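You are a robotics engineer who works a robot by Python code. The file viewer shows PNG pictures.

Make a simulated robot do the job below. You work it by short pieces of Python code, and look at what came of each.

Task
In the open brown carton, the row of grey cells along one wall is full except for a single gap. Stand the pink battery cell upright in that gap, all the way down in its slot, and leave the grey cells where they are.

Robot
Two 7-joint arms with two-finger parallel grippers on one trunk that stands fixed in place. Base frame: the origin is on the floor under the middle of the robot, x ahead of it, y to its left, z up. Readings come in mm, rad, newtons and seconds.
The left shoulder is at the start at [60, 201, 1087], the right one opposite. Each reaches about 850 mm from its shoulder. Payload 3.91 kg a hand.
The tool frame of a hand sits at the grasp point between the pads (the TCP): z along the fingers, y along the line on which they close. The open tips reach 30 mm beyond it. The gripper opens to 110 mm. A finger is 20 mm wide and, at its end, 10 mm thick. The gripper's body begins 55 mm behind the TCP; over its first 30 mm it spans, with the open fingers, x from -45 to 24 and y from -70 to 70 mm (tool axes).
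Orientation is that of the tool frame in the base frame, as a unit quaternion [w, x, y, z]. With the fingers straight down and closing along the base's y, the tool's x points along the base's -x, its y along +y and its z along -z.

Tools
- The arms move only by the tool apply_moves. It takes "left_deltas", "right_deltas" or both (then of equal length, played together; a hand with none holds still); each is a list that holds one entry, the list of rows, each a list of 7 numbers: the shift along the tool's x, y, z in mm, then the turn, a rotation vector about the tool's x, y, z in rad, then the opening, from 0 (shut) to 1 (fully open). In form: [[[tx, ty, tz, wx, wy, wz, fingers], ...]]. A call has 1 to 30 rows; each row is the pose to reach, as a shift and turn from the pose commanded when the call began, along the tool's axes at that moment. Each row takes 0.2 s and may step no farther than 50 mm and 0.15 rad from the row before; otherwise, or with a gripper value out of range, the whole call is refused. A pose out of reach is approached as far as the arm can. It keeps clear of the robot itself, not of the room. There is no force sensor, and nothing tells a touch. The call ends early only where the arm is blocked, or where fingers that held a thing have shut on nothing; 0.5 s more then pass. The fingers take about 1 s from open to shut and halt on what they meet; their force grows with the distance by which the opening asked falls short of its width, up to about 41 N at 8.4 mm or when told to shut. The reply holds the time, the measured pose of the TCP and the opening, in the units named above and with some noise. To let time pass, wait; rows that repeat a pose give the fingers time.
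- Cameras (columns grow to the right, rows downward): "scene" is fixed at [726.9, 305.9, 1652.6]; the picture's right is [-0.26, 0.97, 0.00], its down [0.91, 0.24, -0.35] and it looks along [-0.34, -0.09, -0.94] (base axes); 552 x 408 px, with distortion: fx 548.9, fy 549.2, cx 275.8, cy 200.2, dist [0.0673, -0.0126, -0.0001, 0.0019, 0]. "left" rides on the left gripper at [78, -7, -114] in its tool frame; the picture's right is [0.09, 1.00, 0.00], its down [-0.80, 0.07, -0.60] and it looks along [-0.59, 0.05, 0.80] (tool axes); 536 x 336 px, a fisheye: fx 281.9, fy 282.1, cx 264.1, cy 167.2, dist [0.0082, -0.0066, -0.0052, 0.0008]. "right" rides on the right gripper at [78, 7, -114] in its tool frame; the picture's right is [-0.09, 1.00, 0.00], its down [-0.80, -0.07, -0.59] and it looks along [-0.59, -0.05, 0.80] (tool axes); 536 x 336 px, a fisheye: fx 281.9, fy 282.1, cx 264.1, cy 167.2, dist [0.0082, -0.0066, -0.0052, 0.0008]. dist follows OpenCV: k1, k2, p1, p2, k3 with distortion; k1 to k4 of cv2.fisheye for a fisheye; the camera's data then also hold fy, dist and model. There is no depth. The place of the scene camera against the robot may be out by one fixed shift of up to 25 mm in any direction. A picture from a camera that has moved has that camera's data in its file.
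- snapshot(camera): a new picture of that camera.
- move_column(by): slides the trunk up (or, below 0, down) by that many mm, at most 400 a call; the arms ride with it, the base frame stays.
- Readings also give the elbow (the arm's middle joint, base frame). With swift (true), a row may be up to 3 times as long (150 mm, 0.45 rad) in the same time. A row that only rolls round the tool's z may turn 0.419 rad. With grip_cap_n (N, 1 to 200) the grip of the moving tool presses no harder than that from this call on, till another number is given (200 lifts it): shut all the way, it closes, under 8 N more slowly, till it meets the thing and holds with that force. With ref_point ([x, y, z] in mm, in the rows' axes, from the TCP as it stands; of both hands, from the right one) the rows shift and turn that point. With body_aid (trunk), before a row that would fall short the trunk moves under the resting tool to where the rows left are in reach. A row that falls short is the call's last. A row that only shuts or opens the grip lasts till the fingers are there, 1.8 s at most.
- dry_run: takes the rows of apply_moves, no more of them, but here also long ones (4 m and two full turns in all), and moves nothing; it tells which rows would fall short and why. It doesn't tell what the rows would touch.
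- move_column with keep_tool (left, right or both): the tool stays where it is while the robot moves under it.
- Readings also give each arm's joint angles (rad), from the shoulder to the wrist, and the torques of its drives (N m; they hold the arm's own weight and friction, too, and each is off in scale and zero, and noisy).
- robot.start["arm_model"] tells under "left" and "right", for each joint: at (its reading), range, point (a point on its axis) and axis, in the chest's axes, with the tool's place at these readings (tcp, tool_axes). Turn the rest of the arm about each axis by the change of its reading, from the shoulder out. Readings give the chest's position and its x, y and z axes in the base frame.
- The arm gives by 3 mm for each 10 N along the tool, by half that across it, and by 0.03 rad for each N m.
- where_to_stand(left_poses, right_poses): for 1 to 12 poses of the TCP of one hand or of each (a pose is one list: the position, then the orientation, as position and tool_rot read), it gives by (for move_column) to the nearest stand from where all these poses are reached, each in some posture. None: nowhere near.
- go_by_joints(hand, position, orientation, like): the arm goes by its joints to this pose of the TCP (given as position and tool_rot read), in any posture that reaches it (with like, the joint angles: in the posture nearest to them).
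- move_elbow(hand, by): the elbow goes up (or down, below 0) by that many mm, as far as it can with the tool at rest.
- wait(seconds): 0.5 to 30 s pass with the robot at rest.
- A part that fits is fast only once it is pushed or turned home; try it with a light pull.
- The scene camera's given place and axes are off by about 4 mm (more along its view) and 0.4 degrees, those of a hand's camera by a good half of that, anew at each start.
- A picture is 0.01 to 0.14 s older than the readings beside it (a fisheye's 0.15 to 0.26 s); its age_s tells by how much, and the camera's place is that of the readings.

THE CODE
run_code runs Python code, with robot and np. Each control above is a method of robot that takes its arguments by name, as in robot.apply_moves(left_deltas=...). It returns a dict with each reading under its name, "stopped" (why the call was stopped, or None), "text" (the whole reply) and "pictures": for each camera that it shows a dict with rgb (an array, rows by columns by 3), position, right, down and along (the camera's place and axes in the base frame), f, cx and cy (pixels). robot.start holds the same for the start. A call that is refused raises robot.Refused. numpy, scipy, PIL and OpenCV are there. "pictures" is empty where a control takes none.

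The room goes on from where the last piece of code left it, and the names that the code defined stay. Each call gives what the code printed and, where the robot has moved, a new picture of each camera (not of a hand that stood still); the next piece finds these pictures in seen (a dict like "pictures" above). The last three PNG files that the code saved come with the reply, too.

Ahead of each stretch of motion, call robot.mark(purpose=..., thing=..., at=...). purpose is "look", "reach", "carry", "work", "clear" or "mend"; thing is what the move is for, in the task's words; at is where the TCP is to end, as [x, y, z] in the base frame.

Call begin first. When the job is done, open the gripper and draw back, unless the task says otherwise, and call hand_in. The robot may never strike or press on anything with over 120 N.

Request:
begin()

```text
The code runs in /workdir/runs/start0.
clock: 0.0
left_position: [363.7, 377.3, 1111.3]
left_tool_rot: [-0.001, 0.0, 1.0, 0.0]
left_gripper_width: 110.0
left_joint angles: [0.267, 0.023, -0.007, 1.744, -0.351, 1.293, -0.19]
left_joint torques: [-2.51, -7.57, 1.88, -6.39, 0.06, -0.03, 0.13]
left_elbow: [68.3, 318.8, 1403.5]
right_position: [444.6, 28.9, 1129.0]
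right_tool_rot: [0.0, 0.0, 1.0, -0.001]
right_gripper_width: 110.0
right_joint angles: [-0.798, 0.635, -0.215, 1.339, -0.161, 1.386, 0.656]
right_joint torques: [-4.65, -12.34, 0.97, -6.74, -0.07, 0.04, 0.02]
right_elbow: [199.8, -161.1, 1392.0]
trunk travel left (down, up): [-531.0, 59.0]
chest position: [1.5, 1.1, 1087.0]
chest axes: [[1.0, 0.0, -0.0015], [0.0, 1.0, -0.001], [0.0015, 0.001, 1.0]]
at 0 s; pictures: scene, right, left
```

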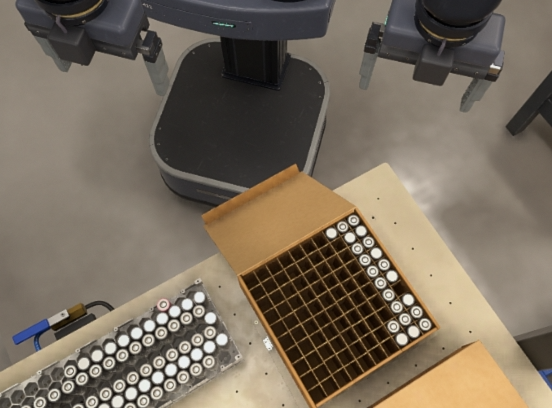

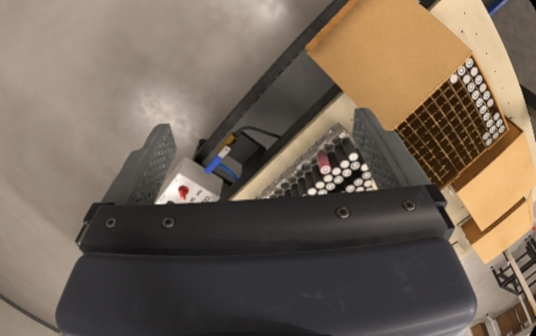

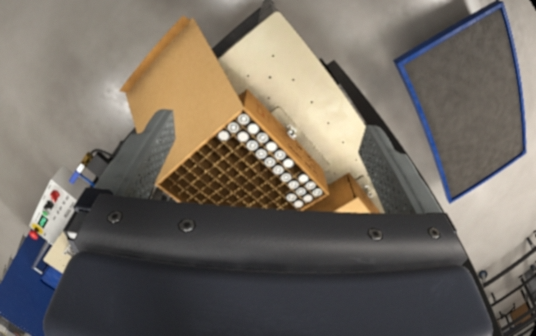

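```python
import cv2, pickle
from PIL import Image
S=robot.start
print(S.keys())
for k,p in S['pictures'].items():
    print(k,{a:b for a,b in p.items() if a!='rgb'})
def big(p,box=None,s=3,name='a.png'):
    im=Image.fromarray(p['rgb'] if isinstance(p,dict) else p)
    if box: im=im.crop(box)
    im=im.resize((int(im.width*s),int(im.height*s)),Image.BICUBIC); im.save(name)
P=S['pictures']
big(P['scene'],(230,180,460,408),5,'a.png')
big(P['scene'],(80,260,260,408),6,'b.png')
big(P['left'],(140,80,360,230),5,'c.png')
print(S['arm_model'])
```

```text
dict_keys(['stopped', 'text', 'clock', 'left_position', 'left_tool_rot', 'left_gripper_width', 'left_joint angles', 'left_joint torques', 'left_elbow', 'right_position', 'right_tool_rot', 'right_gripper_width', 'right_joint angles', 'right_joint torques', 'right_elbow', 'trunk travel left (down, up)', 'chest position', 'chest axes', 'pictures', 'arm_model'])
scene {'position': array([ 726.9,  305.9, 1652.6]), 'right': array([-0.2586,  0.966 ,  0.    ]), 'down': array([ 0.9057,  0.2424, -0.3478]), 'along': array([-0.336 , -0.0899, -0.9376]), 'f': 548.9, 'cx': 275.8, 'cy': 200.2, 'fy': 549.2, 'dist': array([ 0.0673, -0.0126, -0.0001,  0.0019,  0.    ]), 'model': 'radial', 'age_s': 0.108}
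right {'position': array([ 367.4,   35.7, 1242.6]), 'right': array([ 8.840e-02,  9.961e-01, -9.000e-04]), 'down': array([ 0.802 , -0.0706,  0.5932]), 'along': array([ 0.5908, -0.0532, -0.8051]), 'f': 281.9, 'cx': 264.1, 'cy': 167.2, 'fy': 282.1, 'dist': array([ 0.0082, -0.0066, -0.0052,  0.0008]), 'model': 'fisheye', 'age_s': 0.218}
left {'position': array([ 284.9,  371.2, 1228.5]), 'right': array([-8.820e-02,  9.961e-01,  5.000e-04]), 'down': array([0.8009, 0.0707, 0.5947]), 'along': array([ 0.5924,  0.0529, -0.8039]), 'f': 281.9, 'cx': 264.1, 'cy': 167.2, 'fy': 282.1, 'dist': array([ 0.0082, -0.0066, -0.0052,  0.0008]), 'model': 'fisheye', 'age_s': 0.251}
{'left': {'at': [0.26721, 0.02217, -0.00611, 1.74358, -0.35011, 1.29381, -0.19076], 'range': [[-2.25147, 2.25147], [-1.46608, 2.05949], [-2.56563, 2.56563], [0.03491, 2.6529], [-2.86234, 2.86234], [-2.00713, 2.00713], [-3.00197, 3.00197]], 'point': [[58.6, 145.3, -150.7], [58.4, 200.4, 0.5], [60.4, 235.6, 95.6], [65.2, 317.8, 317.4], [159.5, 336.0, 290.3], [360.0, 374.8, 232.7], [360.2, 374.8, 162.7]], 'axis': [[-0.0014, 0.342, 0.9397], [-0.2636, 0.9063, -0.3302], [-0.02, -0.3474, -0.9375], [-0.2695, 0.9048, -0.3296], [-0.945, -0.1827, 0.2713], [-0.1896, 0.9819, 0.0006], [-0.002, -0.001, 1.0]], 'slides': [False, False, False, False, False, False, False], 'tcp': [360.4, 375.0, 27.7], 'tool_axes': [[-1.0, 0.0001, -0.002], [0.0001, 1.0, 0.001], [0.002, 0.001, -1.0]]}, 'right': {'at': [-0.79727, 0.63443, -0.21485, 1.33849, -0.16127, 1.38579, 0.65677], 'range': [[-2.25147, 2.25147], [-1.46608, 2.05949], [-2.56563, 2.56563], [0.03491, 2.6529], [-2.86234, 2.86234], [-2.00713, 2.00713], [-3.00197, 3.00197]], 'point': [[58.6, -147.1, -151.0], [58.4, -202.5, 0.1], [100.3, -190.2, 91.7], [197.9, -161.4, 305.2], [275.7, -101.5, 287.1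], [441.0, 25.8, 248.5], [441.1, 25.8, 178.5]], 'axis': [[0.0014, 0.3438, -0.9391], [-0.7158, 0.6561, 0.2392], [0.4128, 0.1213, 0.9027], [-0.5793, 0.7998, 0.1574], [0.7791, 0.6, -0.1818], [-0.6103, 0.7922, -0.0005], [0.0021, 0.0009, -1.0]], 'slides': [False, False, False, False, False, False, False], 'tcp': [441.4, 25.9, 43.5], 'tool_axes': [[-1.0, 0.0004, -0.0021], [0.0004, 1.0, 0.0009], [0.0021, 0.0009, -1.0]]}}
at 0 s; pictures: a.png, b.png, c.png
```

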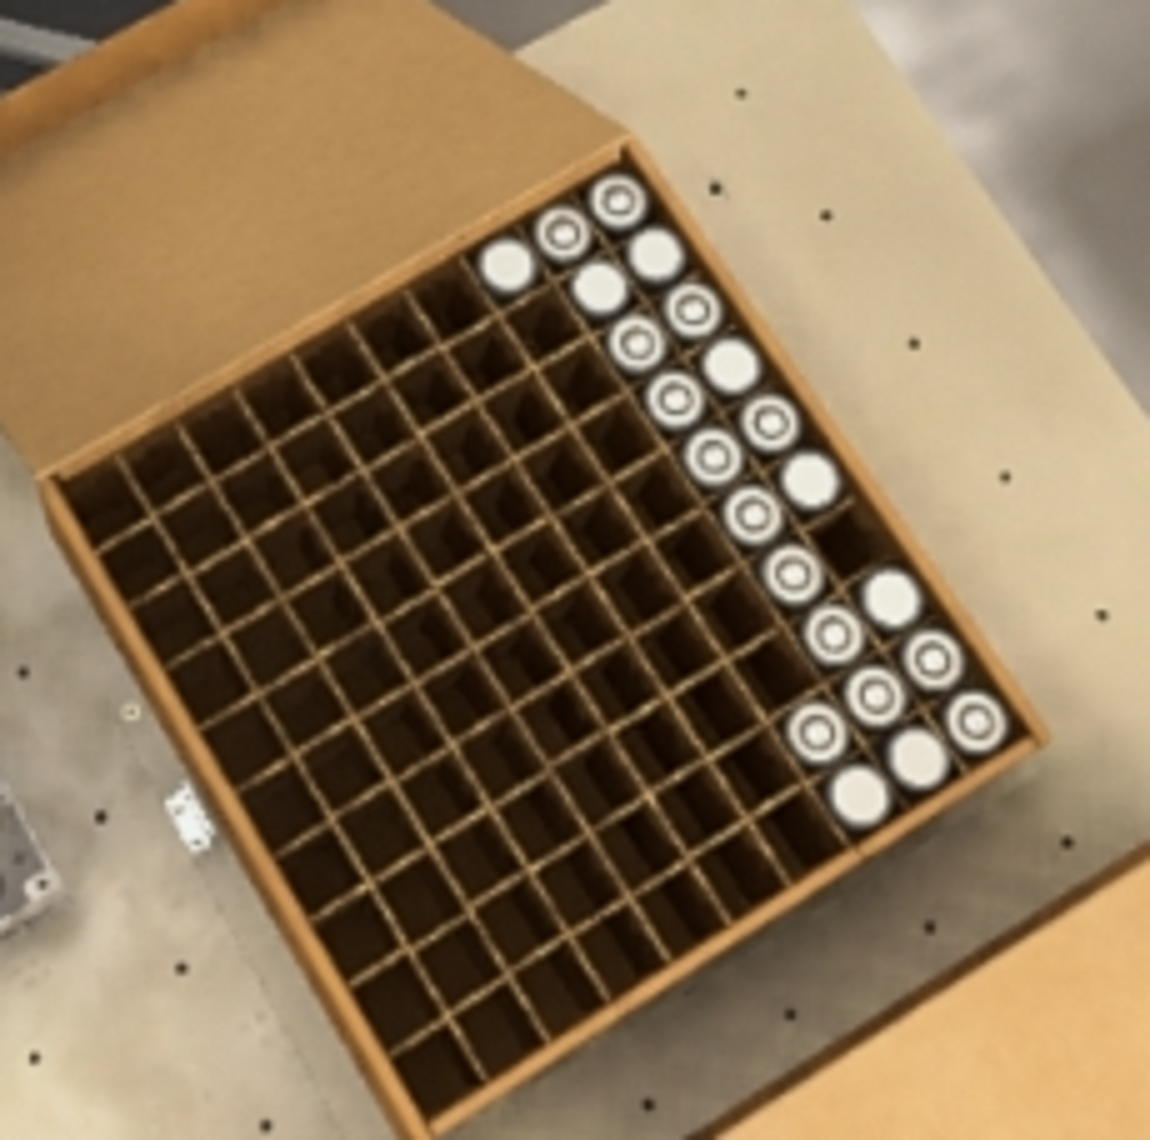

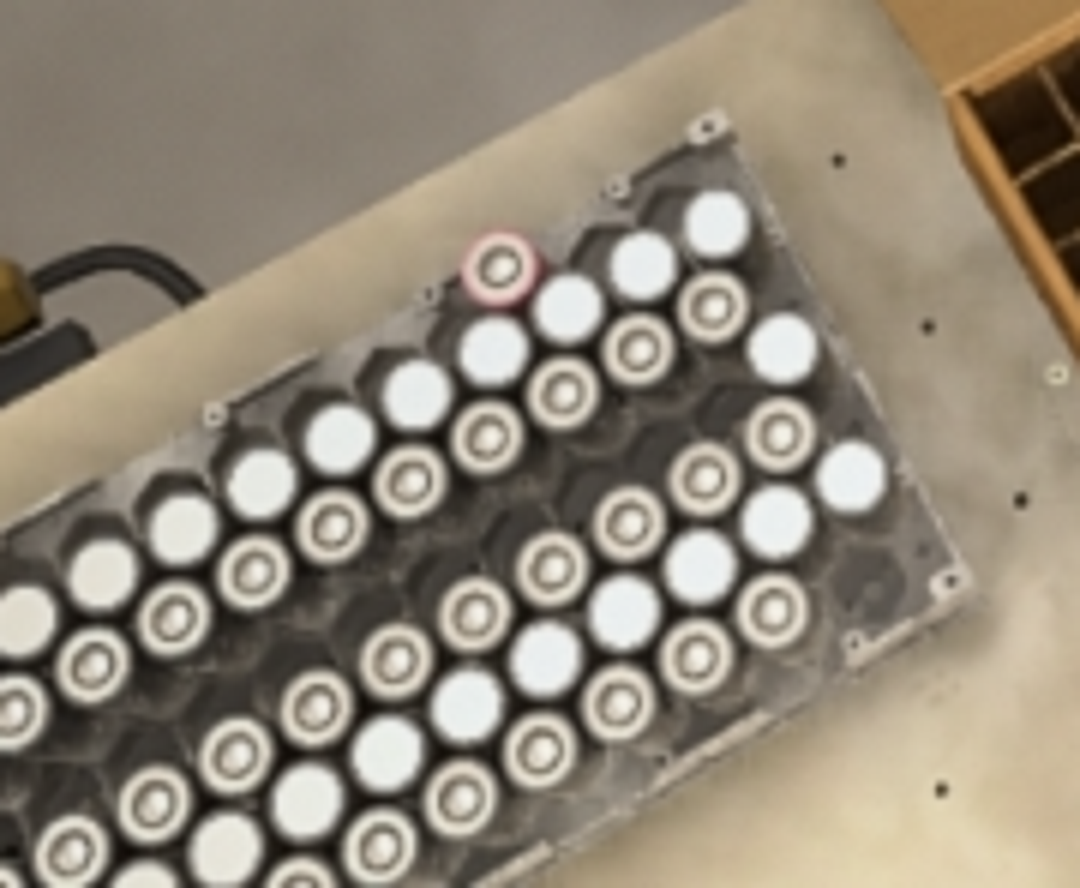

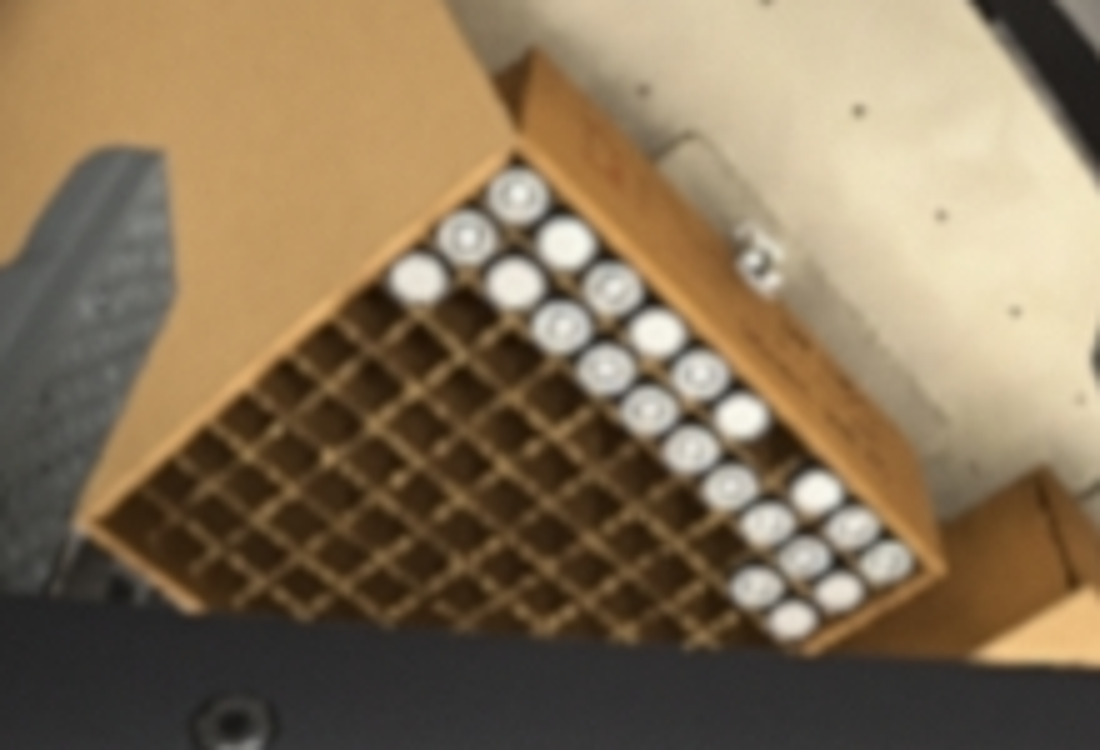

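```python
big(P['right'],(250,110,400,210),7,'a.png')
big(P['right'],(390,40,536,200),7,'b.png')
big(P['scene'],None,2,'c.png')
```

```text
at 0 s; pictures: a.png, b.png, c.png
```

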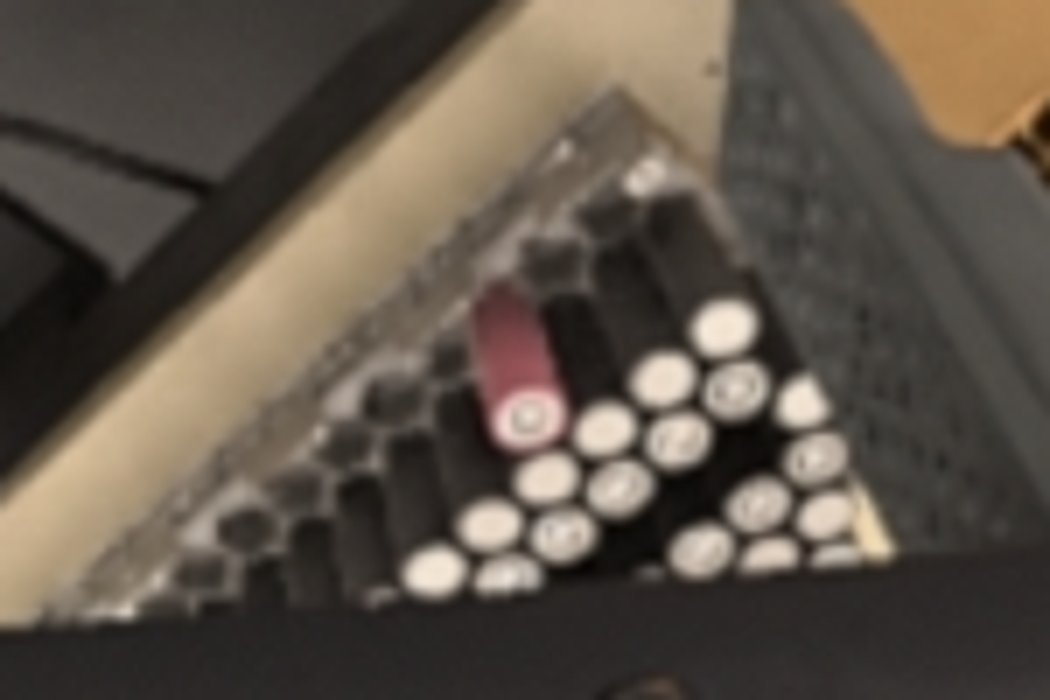

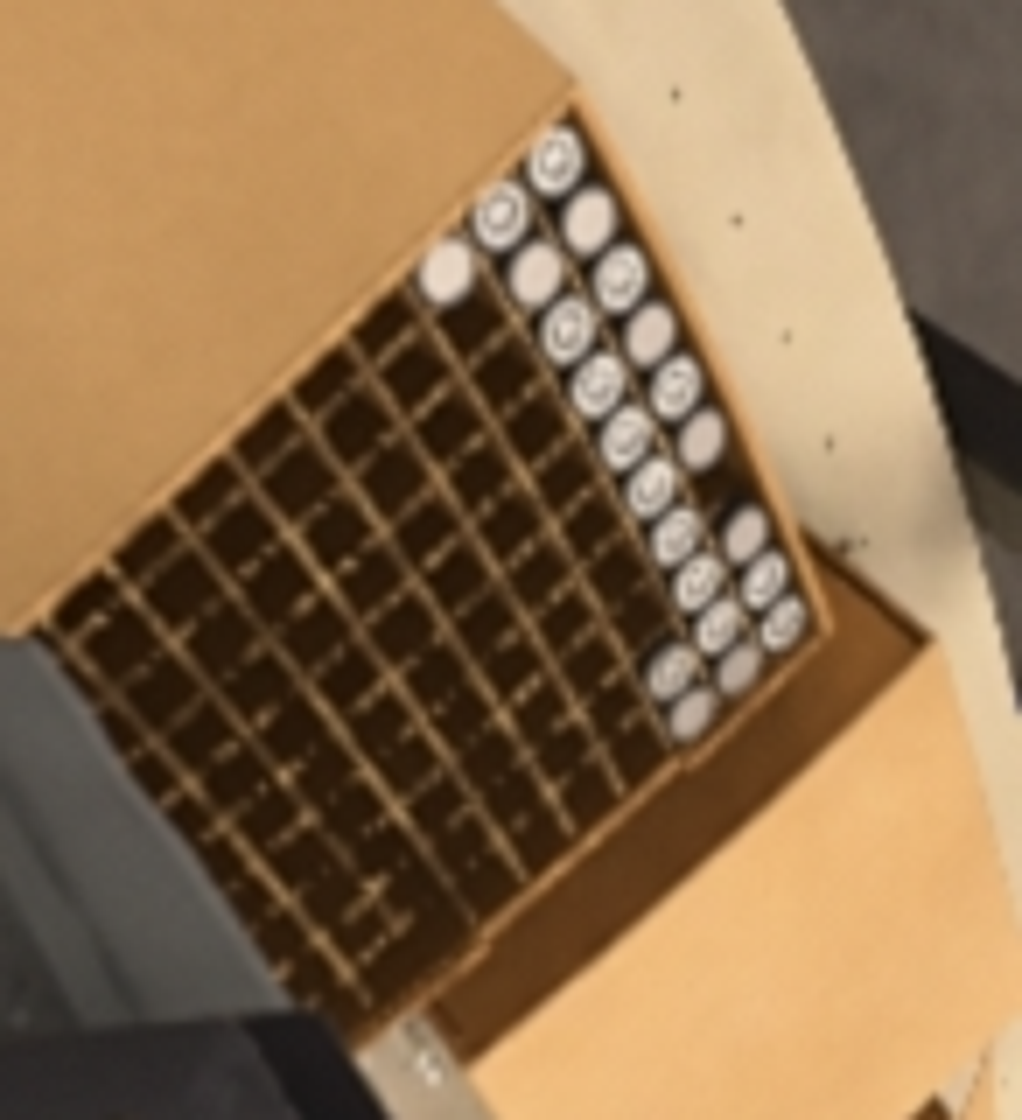

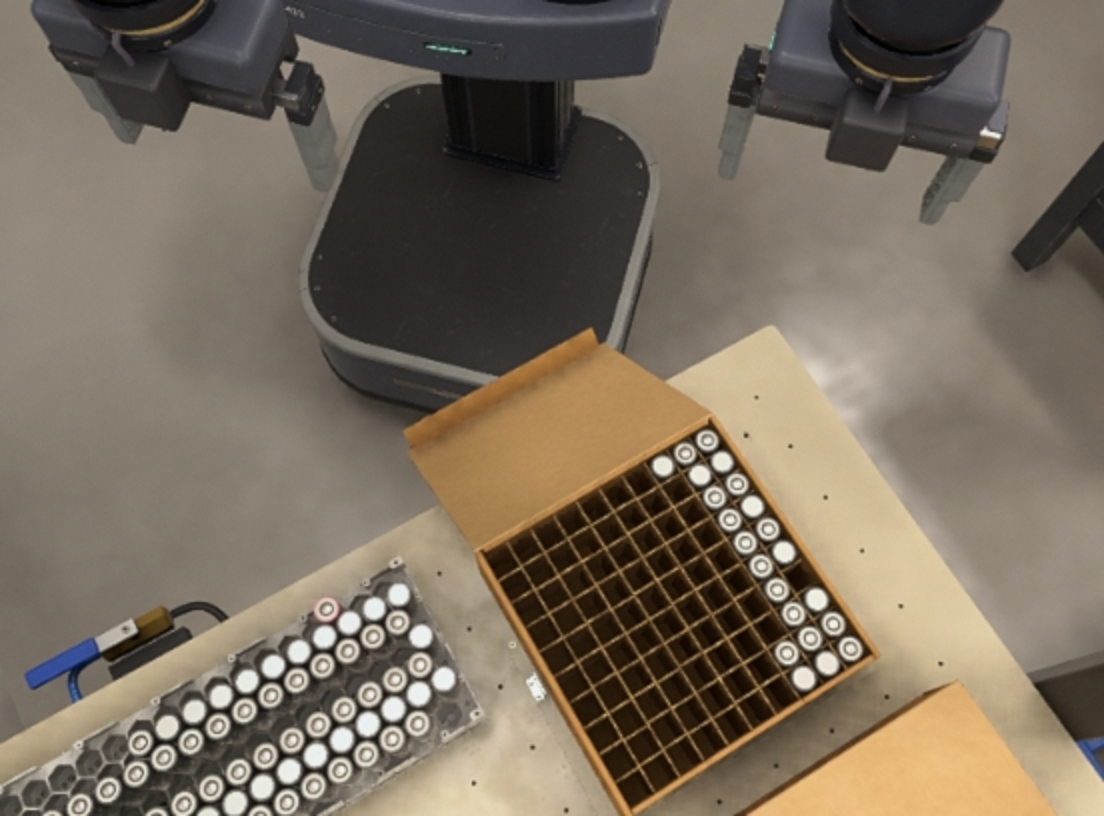

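```python
from scipy.spatial.transform import Rotation as Rot
from scipy.optimize import least_squares
def KK(p): return np.array([[p['f'],0,p['cx']],[0,p['fy'],p['cy']],[0,0,1.]])
def RR(p):
    M=np.array([p['right'],p['down'],p['along']]).T
    u,s,vt=np.linalg.svd(M); return u@vt
def ray(p,uv):
    a=np.array(uv,float).reshape(-1,1,2)
    if p['model']=='fisheye': n=cv2.fisheye.undistortPoints(a,KK(p),np.array(p['dist']))
    else: n=cv2.undistortPoints(a,KK(p),np.array(p['dist']))
    n=n.reshape(-1,2); d=np.c_[n,np.ones(len(n))]@RR(p).T
    d/=np.linalg.norm(d,axis=1)[:,None]
    return d[0] if np.ndim(uv)==1 else d
def proj(p,X):
    X2=np.atleast_2d(np.array(X,float)); c=(X2-p['position'])@RR(p)
    if p['model']=='fisheye':
        r=np.hypot(c[:,0],c[:,1]); th=np.arctan2(r,c[:,2]); k=p['dist']
        td=th*(1+k[0]*th**2+k[1]*th**4+k[2]*th**6+k[3]*th**8)
        uv=np.c_[p['f']*td*c[:,0]/r+p['cx'],p['fy']*td*c[:,1]/r+p['cy']]
    else:
        uv=cv2.projectPoints(c,np.zeros(3),np.zeros(3),KK(p),np.array(p['dist']))[0].reshape(-1,2)
    return uv[0] if np.ndim(X)==1 else uv
def onz(p,uv,z):
    d=ray(p,uv); o=p['position']
    if d.ndim==1: return o+d*(z-o[2])/d[2]
    return o+d*((z-o[2])/d[:,2])[:,None]
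def tri(obs):
    A=np.zeros((3,3));b=np.zeros(3)
    for p,uv in obs:
        d=ray(p,uv);M=np.eye(3)-np.outer(d,d);A+=M;b+=M@p['position']
    X=np.linalg.solve(A,b)
    return X,[np.round(proj(p,X)-uv,1) for p,uv in obs]
def ub(XY,o,s): return np.array(o)+(np.array(XY,float)+.5)/s-.5
# carton cells (col from wall, row)
sc={(0,0):(618,201),(0,1):(655,254),(0,2):(693,310),(0,3):(731,365),(0,4):(770,423),(0,5):(810,481),(0,7):(891,599),(0,8):(933,660),(0,9):(975,722),(1,0):(562,234),(1,1):(600,288),(1,2):(637,343),(1,3):(675,400),(1,4):(713,458),(1,5):(753,516),(1,6):(793,574),(1,7):(833,635),(1,8):(875,696),(1,9):(917,758),(2,0):(507,265),(2,8):(817,733),(2,9):(859,797)}
lc={(0,0):(519,195),(0,1):(566,242),(0,2):(612,287),(0,3):(657,331),(0,4):(700,374),(0,5):(741,415),(0,7):(817,491),(0,8):(852,526),(0,9):(885,560),(1,0):(467,237),(1,1):(513,283),(1,2):(561,326),(1,3):(606,369),(1,4):(649,410),(1,5):(690,449),(1,6):(730,487),(1,7):(768,522),(1,8):(804,557),(1,9):(839,591),(2,0):(417,278),(2,8):(756,587),(2,9):(792,620)}
rc={(0,0):(555,160),(0,1):(589,219),(0,2):(620,278),(0,3):(649,333),(0,4):(676,387),(0,5):(701,439),(0,7):(745,535),(0,8):(765,579),(0,9):(782,623),(1,0):(500,214),(1,1):(535,273),(1,2):(567,331),(1,3):(597,385),(1,4):(625,438),(1,5):(651,488),(1,6):(675,537),(1,7):(697,583),(1,8):(718,627),(1,9):(738,668),(2,0):(446,271),(2,8):(671,673),(2,9):(691,713)}
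sc={k:ub(v,(230,180),5) for k,v in sc.items()}
lc={k:ub(v,(140,80),5) for k,v in lc.items()}
rc={k:ub(v,(390,40),7) for k,v in rc.items()}
np.set_printoptions(precision=2,suppress=True,linewidth=160)
for k in sc:
    print(k,tri([(P['scene'],sc[k]),(P['left'],lc[k]),(P['right'],rc[k])]),tri([(P['left'],lc[k]),(P['right'],rc[k])])[0])
st={'pink':(499,268),'a':(716,224),'b':(643,266),'c':(568,308),'d':(493,351),'e':(416,395),'f':(339,438),'g':(712,308),'h':(638,350),'i':(563,394),'j':(487,437)}
rt={'pink':(527,418),'a':(725,327),'b':(664,379),'c':(605,429),'d':(547,479),'e':(490,524),'f':(434,570),'g':(736,388),'h':(678,439),'i':(619,487),'j':(563,534)}
st={k:ub(v,(80,260),6) for k,v in st.items()}
rt={k:ub(v,(250,110),7) for k,v in rt.items()}
for k in st: print(k,tri([(P['scene'],st[k]),(P['right'],rt[k])]))
```

```text
(0, 0) (array([458.66, 351.31, 879.26]), [array([-0.6,  5.5]), array([-5. , -2.3]), array([ 4.5, -2. ])]) [468.7 357.4 862.3]
(0, 1) (array([471.86, 365.11, 879.76]), [array([-0.6,  5.5]), array([-5. , -2.4]), array([ 4.6, -1.9])]) [482.66 371.94 862.44]
(0, 2) (array([485.49, 379.15, 879.7 ]), [array([-0.6,  5.4]), array([-4.9, -2.3]), array([ 4.6, -1.9])]) [497.07 386.74 862.04]
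(0, 3) (array([498.76, 393.08, 879.98]), [array([-0.5,  5.4]), array([-5. , -2.4]), array([ 4.6, -1.7])]) [511.31 401.73 861.69]
(0, 4) (array([512.43, 407.16, 880.07]), [array([-0.4,  5.4]), array([-5. , -2.4]), array([ 4.6, -1.6])]) [525.77 416.71 861.51]
(0, 5) (array([525.95, 421.18, 880.32]), [array([-0.4,  5.3]), array([-4.9, -2.3]), array([ 4.5, -1.6])]) [540.22 431.67 861.34]
(0, 7) (array([552.68, 448.93, 880.64]), [array([-0.3,  5.3]), array([-4.9, -2.3]), array([ 4.5, -1.4])]) [568.82 461.43 860.93]
(0, 8) (array([565.97, 462.9 , 880.6 ]), [array([-0.3,  5.2]), array([-4.7, -2.3]), array([ 4.4, -1.3])]) [582.7 476.1 861. ]
(0, 9) (array([579.55, 476.62, 880.62]), [array([-0.3,  5.2]), array([-4.7, -2.2]), array([ 4.4, -1.3])]) [597.45 490.95 860.49]
(1, 0) (array([472.82, 337.39, 879.25]), [array([-0.8,  5.5]), array([-4.9, -2.3]), array([ 4.6, -2. ])]) [483.32 342.75 862.64]
(1, 1) (array([486.18, 351.24, 879.85]), [array([-1. ,  5.4]), array([-4.7, -2.4]), array([ 4.7, -1.8])]) [497.36 357.02 863.11]
(1, 2) (array([499.62, 365.35, 879.83]), [array([-0.8,  5.5]), array([-4.9, -2.3]), array([ 4.7, -1.9])]) [512.   372.35 862.05]
(1, 3) (array([513.14, 379.41, 879.9 ]), [array([-0.7,  5.5]), array([-4.9, -2.4]), array([ 4.7, -1.7])]) [526.29 387.25 861.84]
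(1, 4) (array([526.71, 393.35, 880.04]), [array([-0.6,  5.4]), array([-4.9, -2.4]), array([ 4.6, -1.6])]) [540.67 402.13 861.69]
(1, 5) (array([540.03, 407.34, 880.24]), [array([-0.6,  5.4]), array([-4.8, -2.4]), array([ 4.6, -1.5])]) [554.82 416.91 861.63]
(1, 6) (array([553.34, 421.22, 880.74]), [array([-0.5,  5.4]), array([-4.9, -2.3]), array([ 4.7, -1.6])]) [569.42 432.01 861.33]
(1, 7) (array([566.82, 435.22, 880.51]), [array([-0.4,  5.4]), array([-4.9, -2.2]), array([ 4.6, -1.5])]) [583.77 447.07 860.82]
(1, 8) (array([580.16, 449.17, 880.88]), [array([-0.4,  5.4]), array([-4.9, -2.3]), array([ 4.5, -1.4])]) [598.03 461.94 860.95]
(1, 9) (array([593.39, 463.12, 881.32]), [array([-0.2,  5.3]), array([-4.9, -2.4]), array([ 4.5, -1.2])]) [612.11 476.97 861.22]
(2, 0) (array([486.71, 323.57, 880.34]), [array([-1. ,  5.5]), array([-4.7, -2.2]), array([ 4.8, -2.1])]) [497.82 328.24 863.86]
(2, 8) (array([594.15, 435.44, 881.17]), [array([-0.5,  5.3]), array([-4.7, -2.3]), array([ 4.6, -1.3])]) [612.2  447.03 861.98]
(2, 9) (array([607.7 , 449.61, 881.19]), [array([-0.3,  5.3]), array([-4.8, -2.5]), array([ 4.5, -1.1])]) [626.68 462.3  861.73]
pink (array([642.93, 114.46, 880.56]), [array([-3.9,  0.7]), array([ 2.8, -1.7])])
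a (array([620.8 , 160.25, 880.65]), [array([-3.8,  1. ]), array([ 2.8, -1.8])])
b (array([634.3 , 146.74, 880.7 ]), [array([-3.9,  0.9]), array([ 2.8, -1.7])])
c (array([647.66, 133.21, 880.89]), [array([-3.7,  0.8]), array([ 2.7, -1.6])])
d (array([661.19, 119.79, 881.25]), [array([-3.7,  0.7]), array([ 2.6, -1.6])])
e (array([674.69, 106.2 , 880.55]), [array([-3.5,  0.5]), array([ 2.4, -1.4])])
f (array([688.02,  92.63, 880.77]), [array([-3.5,  0.4]), array([ 2.3, -1.4])])
g (array([639.36, 165.11, 879.48]), [array([-3.8,  1. ]), array([ 2.7, -1.7])])
h (array([652.72, 151.73, 880.26]), [array([-3.8,  0.9]), array([ 2.7, -1.7])])
i (array([666.34, 138.19, 880.  ]), [array([-3.8,  0.8]), array([ 2.6, -1.6])])
j (array([679.64, 124.81, 880.43]), [array([-3.7,  0.7]), array([ 2.5, -1.5])])
at 0 s; pictures: none, as the robot has not moved
```

```python
def adj(p,v):
    q=dict(p); R=Rot.from_rotvec(v[3:6]).as_matrix()@RR(p)
    q['position']=p['position']+v[:3]; q['right'],q['down'],q['along']=R.T; return q
def grid(g,k): 
    x,y,z,a,pt=g
    return np.array([x,y,z])+pt*k[1]*np.array([np.cos(a),np.sin(a),0])+pt*k[0]*np.array([np.sin(a),-np.cos(a),0])
tk=list(st)
def res(v):
    cs,cl,cr=adj(P['scene'],v[:6]),adj(P['left'],v[6:12]),adj(P['right'],v[12:18])
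    g=v[18:23]; r=[]
    X=np.array([grid(g,k) for k in sc])
    for c,o in((cs,sc),(cl,lc),(cr,rc)): r.append(((proj(c,X)-np.array([o[k] for k in sc]))/.3).ravel())
    T=np.c_[v[24:].reshape(-1,2),np.full(len(tk),v[23])]
    for c,o in((cs,st),(cr,rt)): r.append(((proj(c,T)-np.array([o[k] for k in tk]))/.3).ravel())
    r+= [v[:3]/14,v[3:6]/.006,v[6:9]/2.2,v[9:12]/.004,v[12:15]/2.2,v[15:18]/.004]
    return np.concatenate(r)
v0=np.r_[np.zeros(18),468,357,862,.8,20.5,862,np.array([onz(P['right'],rt[k],862)[:2] for k in tk]).ravel()]
o=least_squares(res,v0,x_scale='jac');v=o.x
sd=np.sqrt(np.diag(np.linalg.inv(o.jac.T@o.jac)))
np.set_printoptions(precision=4)
print(o.cost,len(o.fun));print(v[:18].reshape(3,6));print(v[18:24],sd[18:26]);print(dict(zip(tk,v[24:].reshape(-1,2))))
print('gap',grid(v[18:23],(0,6)))
CS,CL,CR=adj(P['scene'],v[:6]),adj(P['left'],v[6:12]),adj(P['right'],v[12:18])
np.set_printoptions(precision=2)
u=lambda *a:ub(a,(230,180),5); l=lambda *a:ub(a,(140,80),5); r_=lambda *a:ub(a,(390,40),7)
print('rim corner0',tri([(CS,u(632,135)),(CL,l(519,135)),(CR,r_(577,88))]))
print('rim corner1',tri([(CS,u(1048,742)),(CL,l(943,572)),(CR,r_(832,630))]))
print('hole',tri([(CS,u(826,215)),(CL,l(859,110)),(CR,r_(676,94))]))
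print('hole',tri([(CS,u(914,343)),(CL,l(941,215)),(CR,r_(737,220))]))
print('hole',tri([(CS,u(1005,477)),(CL,l(1015,312)),(CR,r_(787,337))]))
print('lid',tri([(CS,(296,164.5)),(CL,(186,16))]),tri([(CS,(202,216)),(CL,(121,88)),(CR,(305,46))]))
```

```text
16.283937127698774 194
[[19.7524  4.0528 11.9206  0.0018 -0.0024  0.0026]
 [ 1.2267 -0.9263 -3.4081 -0.001   0.0036 -0.0018]
 [-1.7144  0.8263  3.1137  0.0045 -0.0004  0.0021]]
[464.1908 356.1601 870.2296   0.8039  20.0287 864.3352] [2.242  2.3992 4.0618 0.0028 0.1969 4.0365 3.7581 2.0831]
{'pink': array([659.6894, 117.6096]), 'a': array([636.2565, 165.2494]), 'b': array([650.4623, 151.2273]), 'c': array([664.5727, 137.1159]), 'd': array([678.857 , 123.1275]), 'e': array([692.9674, 108.9796]), 'f': array([707.007 ,  94.8321]), 'g': array([655.4397, 170.3691]), 'h': array([669.6126, 156.4625]), 'i': array([683.8846, 142.4083]), 'j': array([697.95  , 128.4368])}
gap [547.5786 442.6923 870.2296]
rim corner0 (array([444.39, 355.69, 874.81]), [array([0. , 0.2]), array([-0.1,  0.5]), array([-0. , -0.6])])
rim corner1 (array([589.71, 505.68, 873.85]), [array([ 0.2, -0.1]), array([-0., -0.]), array([-0.1,  0.1])])
hole (array([444.69, 435.82, 834.39]), [array([7.7, 5.5]), array([-12.7,  -0.9]), array([ 3.8, -3.1])])
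hole (array([477.39, 468.84, 834.32]), [array([7.4, 4.8]), array([-11.5,  -0.6]), array([ 3.5, -2.8])])
hole (array([510.58, 502.22, 833.54]), [array([7.3, 4.3]), array([-10.5,  -0.4]), array([ 3.3, -2.7])])
lid (array([338.95, 240.4 , 734.21]), [array([0.5, 0.4]), array([-0.6, -0.2])]) (array([477.94, 102.11, 731.75]), [array([ 0.4, -0.4]), array([0.3, 0.3]), array([-0.6,  0.1])])
at 0 s; pictures: none, as the robot has not moved
```

```python
def q2R(q): return Rot.from_quat([q[1],q[2],q[3],q[0]])
def R2q(R): x,y,z,w=R.as_quat(); return [w,x,y,z]
DOWN=q2R([0,0,1,0])
def yawR(d): return Rot.from_euler('z',d,degrees=True)*DOWN
cmd={'p':np.array(S['left_position']),'R':q2R(S['left_tool_rot']),'g':1.0}
def rows_of(poses):
    return [[*map(float,cmd['R'].inv().apply(np.array(p)-cmd['p'])),*map(float,(cmd['R'].inv()*R).as_rotvec()),float(g)] for p,R,g in poses]
Rg=yawR(45)
print(robot.where_to_stand(left_poses=[[657,115,875]+R2q(Rg),[657,115,970]+R2q(Rg),[545,440,970]+R2q(Rg),[545,440,905]+R2q(Rg)])['text'])
def line(p1,R1,g1,n,p0=None,R0=None,g0=None,ease=True):
    p0=cmd['p'] if p0 is None else np.array(p0,float);R0=cmd['R'] if R0 is None else R0;g0=cmd['g'] if g0 is None else g0
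    out=[]
    for i in range(1,n+1):
        t=i/n; s=(1-np.cos(np.pi*t))/2 if ease else t
        out.append((p0+(np.array(p1)-p0)*s,R0*Rot.from_rotvec((R0.inv()*R1).as_rotvec()*s),g0+(g1-g0)*s))
    return out
ps=line([657,115,935],Rg,.33,14)
print(robot.dry_run(left_deltas=[rows_of(ps+[([657,115,875],Rg,.3),([657,115,970],Rg,.3),([545,440,970],Rg,.3),([545,440,905],Rg,.3)])])['text'])
print('hole',tri([(CS,u(826,215)),(CL,l(859,110))]),tri([(CS,u(914,343)),(CL,l(941,215))]))
print('hole',tri([(CS,u(914,343)),(CL,l(859,110)),(CR,r_(676,94))]))
big(P['left'],None,2,'c.png')
```

```text
by: 0.0
every row is in reach
hole (array([440.21, 436.92, 844.96]), [array([10.4,  1. ]), array([-10.8,  -0.8])]) (array([472.63, 469.67, 843.29]), [array([9.9, 0.5]), array([-9.5, -0.6])])
hole (array([459.82, 463.66, 795.48]), [array([ 0.2, -0.1]), array([-0. ,  0.1]), array([-0.1, -0. ])])
at 0 s; pictures: scene, c.png
```

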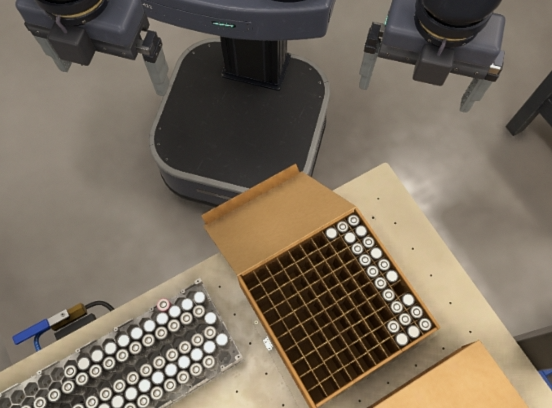

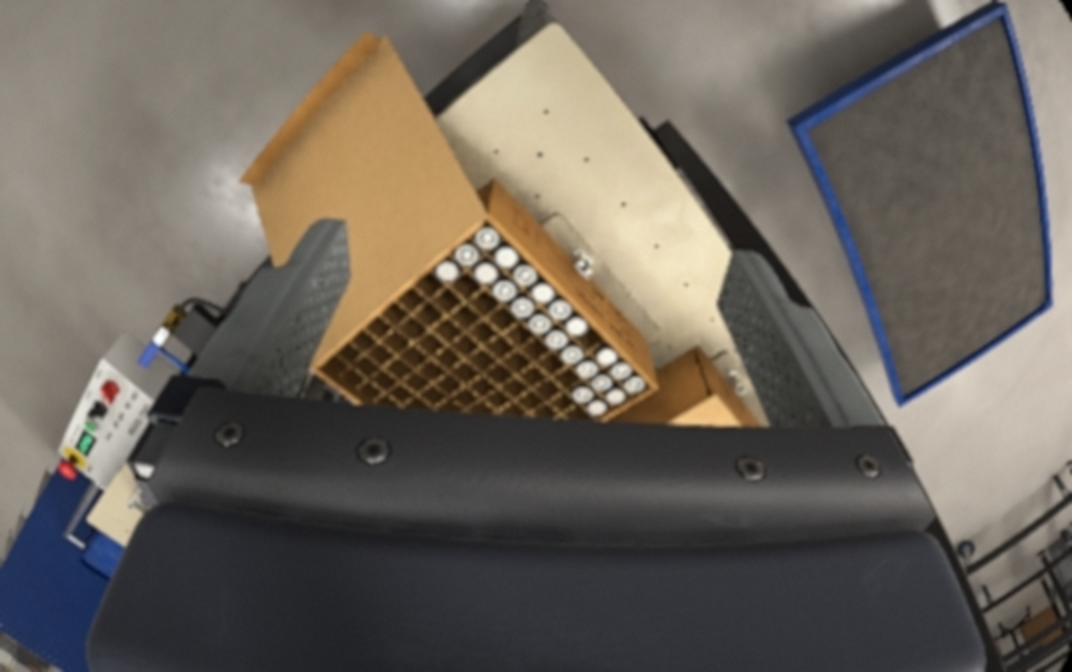

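```python
log=[]
def go(poses,**kw):
    r=robot.apply_moves(left_deltas=[rows_of(poses)],**kw)
    cmd['p'],cmd['R'],cmd['g']=np.array(poses[-1][0],float),poses[-1][1],poses[-1][2]
    log.append(r)
    print(r['text']); print('stopped',r['stopped'],'err',np.array(r['left_position'])-cmd['p'],np.degrees((q2R(r['left_tool_rot'])*cmd['R'].inv()).as_rotvec()))
    return r
robot.mark(purpose='reach',thing='pink battery cell',at=[657,115,925])
r1=go(line([657,115,925],Rg,.33,15))
```

```text
clock: 4.0
left_position: [655.4, 113.4, 928.1]
left_tool_rot: [0.0, -0.384, 0.923, 0.001]
left_gripper_width: 36.7
left_joint angles: [-0.182, 1.175, -0.042, 0.778, -0.326, 1.262, 1.065]
left_joint torques: [-7.61, -19.34, 0.74, -6.1, 0.12, -0.02, 0.13]
left_elbow: [366.5, 194.5, 1227.5]
right_position: [445.6, 27.5, 1128.3]
right_tool_rot: [-0.001, 0.0, 1.0, -0.001]
right_gripper_width: 110.0
right_joint angles: [-0.799, 0.634, -0.215, 1.339, -0.162, 1.388, 0.658]
right_joint torques: [-4.74, -12.04, 1.05, -6.57, -0.08, 0.04, 0.02]
right_elbow: [201.3, -158.9, 1393.2]
left joints allow a turn about the tool's z of: [4.189, -1.92]
trunk travel left (down, up): [-531.0, 59.0]
chest position: [2.8, -0.1, 1086.1]
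chest axes: [[1.0, 0.0, -0.0025], [0.0, 1.0, -0.0003], [0.0025, 0.0003, 1.0]]
stopped None err [-1.6 -1.6  3.1] [0.11 0.04 0.18]
at 4 s; pictures: scene, left
```

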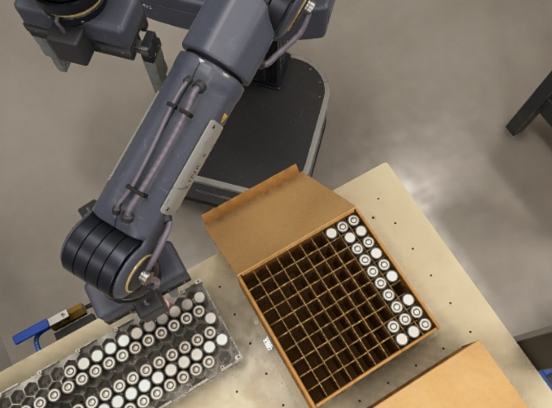

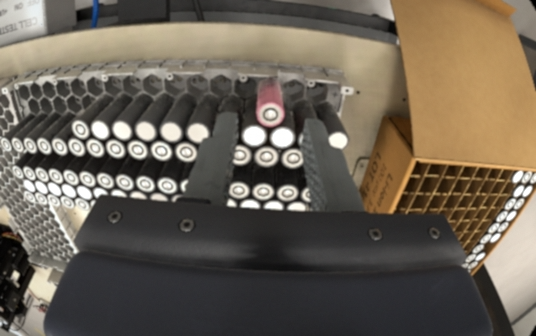

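```python
def snaps(cam,n=6,verbose=False):
    L=[robot.snapshot(camera=cam) for i in range(n)]
    ps=[s['pictures'][cam] for s in L]
    if verbose:
        print(L[0]['text'])
        for s,p in zip(L,ps): print(p['position'],p['along'].tolist(),s.get('left_position'))
    q=dict(ps[0])
    q['rgbf']=np.mean([p['rgb'].astype(float) for p in ps],0); q['rgb']=q['rgbf'].round().astype(np.uint8)
    for k in('position','right','down','along'): q[k]=np.mean([p[k] for p in ps],0)
    return q
print(seen['left']['position'], r1['pictures'].keys())
L1=snaps('left',6,True)
big(L1,(180,60,360,210),6,'a.png')
big(L1,(380,130,536,290),6,'b.png')
```

```text
[ 605.1   53.  1042.7] dict_keys([])
taken
[ 605.1   53.  1042.7] [0.3814, 0.4592, -0.8023] None
[ 605.1   53.  1042.7] [0.3814, 0.4592, -0.8023] None
[ 605.1   53.  1042.7] [0.3814, 0.4592, -0.8023] None
[ 605.1   53.  1042.7] [0.3814, 0.4592, -0.8023] None
[ 605.1   53.  1042.7] [0.3814, 0.4592, -0.8023] None
[ 605.1   53.  1042.7] [0.3814, 0.4592, -0.8023] None
at 4 s; pictures: a.png, b.png
```

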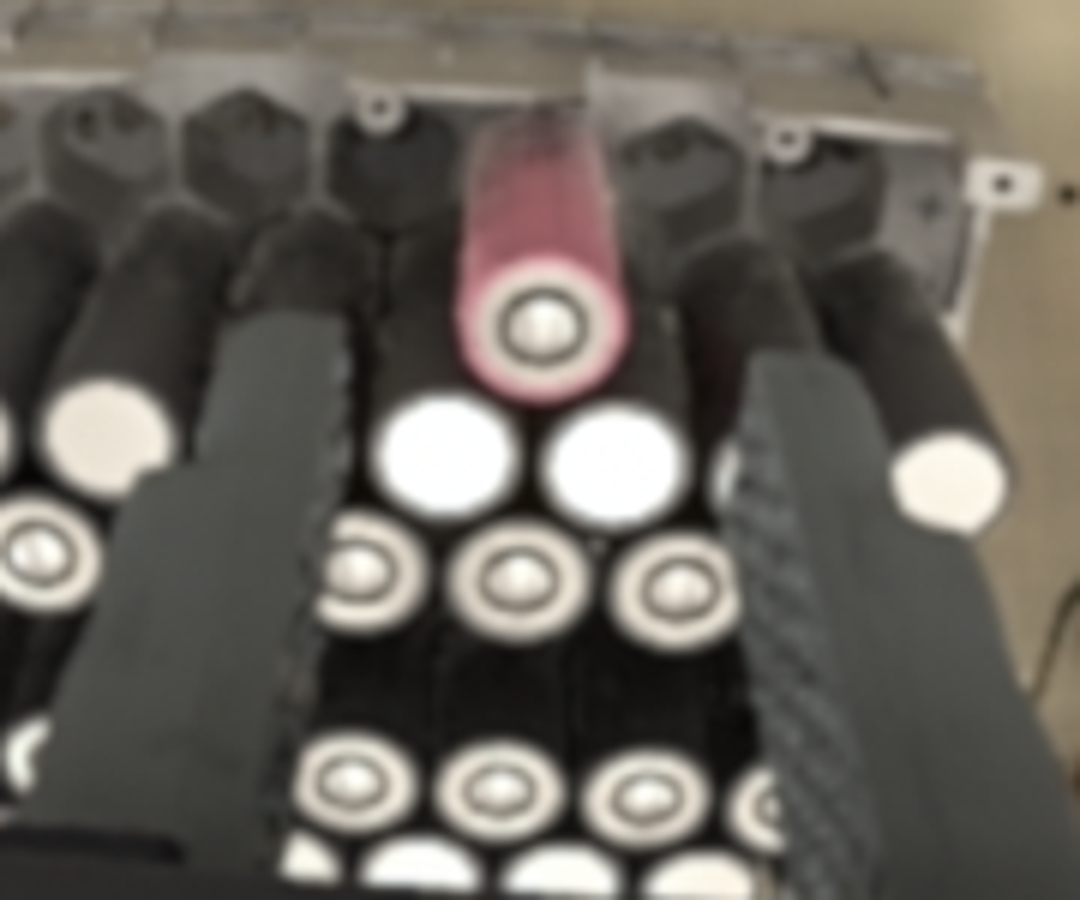

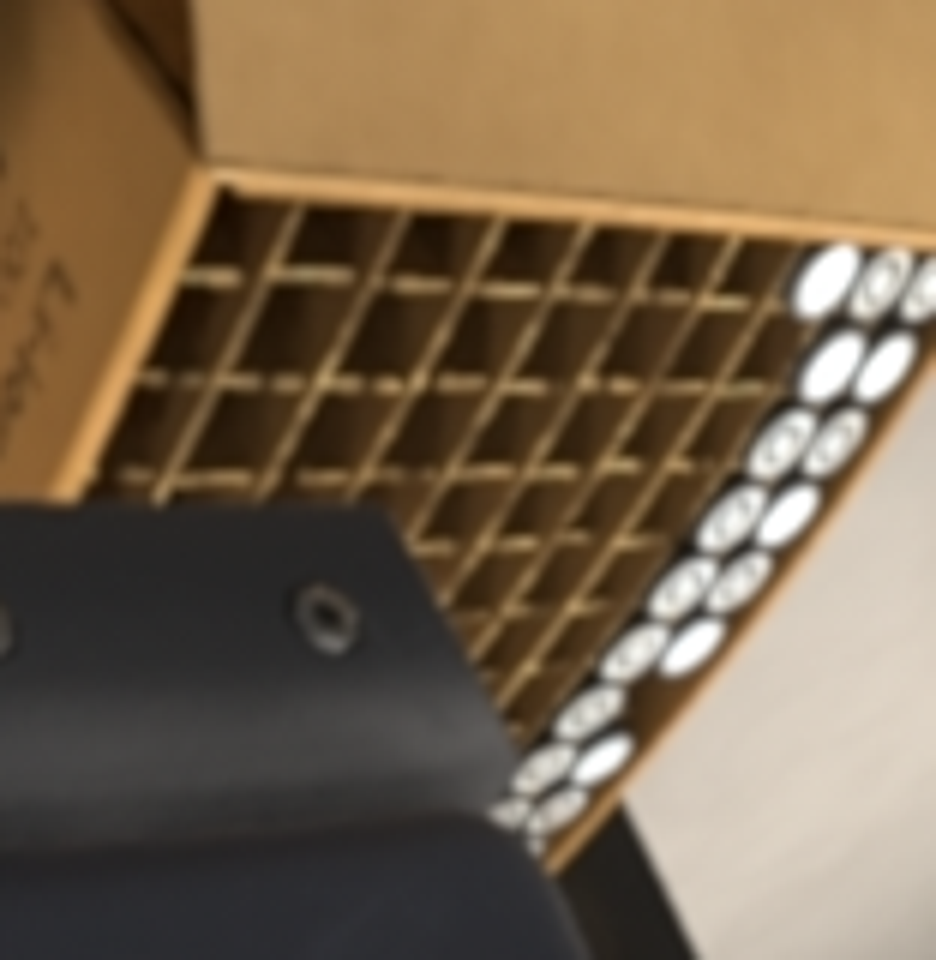

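```python
def toolpose(r): return np.array(r['left_position']),q2R(r['left_tool_rot'])
for r,p in((S,P['left']),(r1,L1)):
    t,R=toolpose(r); print(R.inv().apply(p['position']-t)); print(np.round(R.inv().as_matrix()@RR(p),4).T.tolist())
t,R=toolpose(r1)
Mp=np.array([78,-7,-114.3]); MR=R.inv().as_matrix()@RR(L1)
TC=dict(L1);TC['position']=Mp;TC['right'],TC['down'],TC['along']=MR.T
fp=np.array([[10,-55,30],[10,55,30],[-10,-55,30],[-10,55,30],[10,-18.3,30],[10,18.3,30]])
fo=np.array([[172.6,109.6],[365.8,125.8],[175,138.6],[359.3,149.8],[237.1,112.6],[304.6,117.9]])
print(proj(TC,fp)-fo)
l1t={'pink':(543,327),'c':(614,466),'d':(446,456),'a':(948,482),'f':(108,436),'i':(679,590),'j':(520,581)}
l1t={k:ub(v,(180,60),6) for k,v in l1t.items()}
l1c={(2,0):(826,281),(1,0):(880,284),(1,1):(833,368),(0,1):(886,367),(1,2):(782,445),(0,2):(834,443),(1,3):(732,520),(0,3):(787,516),(1,4):(683,590),(0,4):(740,583),(1,5):(635,653),(0,5):(692,647),(1,6):(588,712),(1,7):(543,767),(0,7):(602,760),(0,8):(558,811)}
l1c={k:ub(v,(380,130),6) for k,v in l1c.items()}
def tool_of(p):
    Rm=RR(p)@MR.T; return p['position']-Rm@Mp,Rm
def lcam(p,m,e):
    t,Rm=tool_of(p); t=t+e[:3]; Rm=Rot.from_rotvec(e[3:]).as_matrix()@Rm
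    c=adj(TC,m); q=dict(p); q['position']=t+Rm@c['position']; q['right'],q['down'],q['along']=(Rm@RR(c)).T; return q
views=[(P['left'],lc,{}),(L1,l1c,l1t)]
def fit(usef=True):
    nT=2*len(tk)
    def res(v):
        cs,cr=adj(P['scene'],v[:6]),adj(P['right'],v[12:18]);m=v[6:12]
        g=v[18:23]; r=[]
        T=dict(zip(tk,np.c_[v[24:24+nT].reshape(-1,2),np.full(len(tk),v[23])]))
        E=v[24+nT:].reshape(-1,6)
        for c,oc,ot in [(cs,sc,st),(cr,rc,rt)]+[(lcam(p,m,e),a,b) for (p,a,b),e in zip(views,E)]:
            if oc: r.append(((proj(c,np.array([grid(g,k) for k in oc]))-np.array(list(oc.values())))/.3).ravel())
            if ot: r.append(((proj(c,np.array([T[k] for k in ot]))-np.array(list(ot.values())))/.3).ravel())
        r+= [v[:3]/14,v[3:6]/.006,v[6:9]/1.8,v[9:12]/.004,v[12:15]/2,v[15:18]/.004,(E[:,:3]/.7).ravel(),(E[:,3:]/.002).ravel()]
        if usef: r.append(((proj(adj(TC,m),fp)-fo)/1.).ravel())
        return np.concatenate(r)
    o=least_squares(res,np.r_[v0,np.zeros(6*len(views))],x_scale='jac');v=o.x
    sd=np.sqrt(np.diag(np.linalg.inv(o.jac.T@o.jac)))
    with np.printoptions(precision=4):
        print(o.cost,len(o.fun));print(v[:18].reshape(3,6));print(v[18:26],sd[18:26]);print(v[24+nT:].reshape(-1,6))
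    print('gap',grid(v[18:23],(0,6)))
    return v,v[24+nT:].reshape(-1,6)
for uf in(False,True):
    v,E=fit(uf)
    t,Rm=tool_of(L1); t=t+E[1,:3]; Rm=Rot.from_rotvec(E[1,3:]).as_matrix()@Rm
    for k in('pink','c','d'):
        i=tk.index(k);print(k,Rm.T@(np.r_[v[24+2*i:26+2*i],v[23]]-t))
```

```text
[  79.03   -6.1  -117.04]
[[0.0882, 0.9961, -0.0003], [-0.7996, 0.0707, -0.5963], [-0.594, 0.0529, 0.8028]]
[  78.21   -6.69 -114.67]
[[0.0873, 0.9962, 0.0004], [-0.7998, 0.0703, -0.5962], [-0.5939, 0.0517, 0.8029]]
[[-1.87 -3.34]
 [-7.39 -4.67]
 [-1.66 -2.57]
 [-8.96 -0.59]
 [-3.48 -3.16]
 [-6.47 -3.31]]
1807.0270464661105 252
[[10.6825 18.5531  5.3283 -0.0164 -0.0027  0.0039]
 [-0.8392 -3.4285  3.1042 -0.0058  0.0054  0.004 ]
 [-2.414   3.5363  3.7341  0.0058  0.0033  0.0039]]
[460.0462 355.3468 876.039    0.802   19.7183 870.6345 655.0769 117.3442] [1.1911 1.2887 1.7781 0.0024 0.06   1.7736 1.2414 1.2772]
[[ 0.1531 -0.3275 -0.1772 -0.0009  0.0006  0.0005]
 [ 0.1157 -0.1521 -0.2934  0.0016  0.0024 -0.0012]]
gap [542.3  440.38 876.04]
pink [-2.79  2.62 57.56]
c [-19.87  12.69  57.61]
d [-19.97  -6.85  57.52]
1817.4344539621047 264
[[11.0078 18.7259  3.7072 -0.0163 -0.0029  0.004 ]
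 [-1.7063 -3.5476  4.8221 -0.0062  0.0052  0.0037]
 [-1.7438  4.0067  2.411   0.0056  0.0034  0.0039]]
[460.6746 355.5876 874.7448   0.8021  19.7067 869.357  655.632  117.7052] [0.7018 0.8712 1.0928 0.0022 0.0532 1.1467 0.8004 0.713 ]
[[ 0.0762 -0.2367 -0.1623 -0.0007  0.0007  0.0006]
 [ 0.1099 -0.3008 -0.1422  0.0016  0.0026 -0.0011]]
gap [542.88 440.58 874.74]
pink [-3.56  2.57 58.99]
c [-20.61  12.63  59.04]
d [-20.72  -6.88  58.94]
at 4 s; pictures: none, as the robot has not moved
```

```python
l1t['h']=l1t['i'];l1t['i']=l1t.pop('j')
for uf in(False,True):
    v,E=fit(uf)
    t,Rm=tool_of(L1); t=t+E[1,:3]; Rm=Rot.from_rotvec(E[1,3:]).as_matrix()@Rm
    for k in('pink','c','d'):
        i=tk.index(k);print(k,Rm.T@(np.r_[v[24+2*i:26+2*i],v[23]]-t))
    print((proj(adj(TC,v[6:12]),fp)-fo).T)
    print(onz(adj(TC,v[6:12]),fo,30))
```

```text
36.03670564305529 252
[[17.3477  3.7867  7.9787 -0.0002 -0.0009  0.0047]
 [-1.2604 -1.737   3.4239  0.0035 -0.0009  0.0061]
 [-1.2699  1.7611  4.0628  0.0033 -0.002   0.0037]]
[463.593  353.3539 875.1669   0.8046  19.794  869.7654 657.4658 117.8425] [1.1898 1.2905 1.7802 0.0024 0.0603 1.7802 1.2454 1.2789]
[[ 0.1087 -0.3403 -0.0856 -0.0011  0.0011  0.0026]
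 [ 0.0035  0.1151 -0.432   0.0014 -0.0007 -0.0039]]
gap [545.95 438.93 875.17]
pink [-4.6   1.15 58.29]
c [-21.71  11.13  58.35]
d [-21.98  -8.45  58.3 ]
[[ 0.82 -0.82  1.15 -2.72  0.81 -0.77]
 [-2.59 -3.98 -1.21  0.55 -2.47 -2.63]]
[[  8.36 -55.62  30.  ]
 [  7.48  56.23  30.  ]
 [-10.89 -55.81  30.  ]
 [ -9.42  56.68  30.  ]
 [  8.45 -18.69  30.  ]
 [  8.41  18.98  30.  ]]
45.56198420750284 264
[[17.2232  3.7514  6.8984 -0.0004 -0.0011  0.0044]
 [-0.9381 -1.9141  5.3363  0.0032 -0.001   0.0064]
 [-1.423   1.5547  2.8352  0.0029 -0.0013  0.0034]]
[463.3882 353.336  873.2656   0.8042  19.8096 867.8918 657.3732 117.5112] [0.7025 0.8704 1.0915 0.0022 0.0536 1.1515 0.8107 0.7139]
[[ 0.1214 -0.2824 -0.0122 -0.001   0.0009  0.0027]
 [ 0.0099  0.0826 -0.3524  0.0013 -0.0006 -0.0039]]
gap [545.84 438.95 873.27]
pink [-4.32  1.01 60.24]
c [-21.44  10.99  60.3 ]
d [-21.7   -8.6   60.26]
[[ 0.17  0.24  0.62 -1.81  0.76 -0.18]
 [-0.62 -2.    0.92  2.66 -0.47 -0.61]]
[[  9.61 -55.13  30.  ]
 [  8.7   55.21  30.  ]
 [ -9.38 -55.33  30.  ]
 [ -7.98  55.65  30.  ]
 [  9.69 -18.71  30.  ]
 [  9.63  18.46  30.  ]]
at 4 s; pictures: none, as the robot has not moved
```

```python
tgt=cmd['p']+cmd['R'].apply([-0.2,1.0,45])
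robot.mark(purpose='reach',thing='pink battery cell',at=[float(x) for x in tgt])
r2=go(line(tgt,Rg,.27,6))
L2=snaps('left',4)
big(L2,(180,60,360,210),6,'a.png')
print(tool_of(L1)[0],tool_of(L2)[0])
```

```text
clock: 5.5
left_position: [656.4, 115.1, 882.0]
left_tool_rot: [-0.001, -0.384, 0.923, 0.002]
left_gripper_width: 29.5
left_joint angles: [-0.157, 1.243, -0.049, 0.782, -0.326, 1.185, 1.063]
left_joint torques: [-7.34, -19.43, 0.81, -5.9, 0.07, -0.11, 0.15]
left_elbow: [375.7, 191.0, 1203.8]
right_position: [445.6, 27.5, 1128.2]
right_tool_rot: [-0.001, 0.0, 1.0, -0.001]
right_gripper_width: 110.0
right_joint angles: [-0.799, 0.632, -0.215, 1.339, -0.162, 1.388, 0.658]
right_joint torques: [-4.75, -12.35, 1.07, -6.67, -0.06, 0.05, 0.03]
right_elbow: [201.3, -158.9, 1393.2]
left joints allow a turn about the tool's z of: [4.189, -1.92]
trunk travel left (down, up): [-531.0, 59.0]
chest position: [2.9, -0.1, 1086.1]
chest axes: [[1.0, 0.0, -0.0026], [0.0, 1.0, -0.0003], [0.0026, 0.0003, 1.0]]
stopped None err [-0.03 -0.75  2.  ] [0.17 0.19 0.18]
[655.03 113.47 928.47] [655.06 116.89 881.69]
at 6 s; pictures: scene, left, a.png
```

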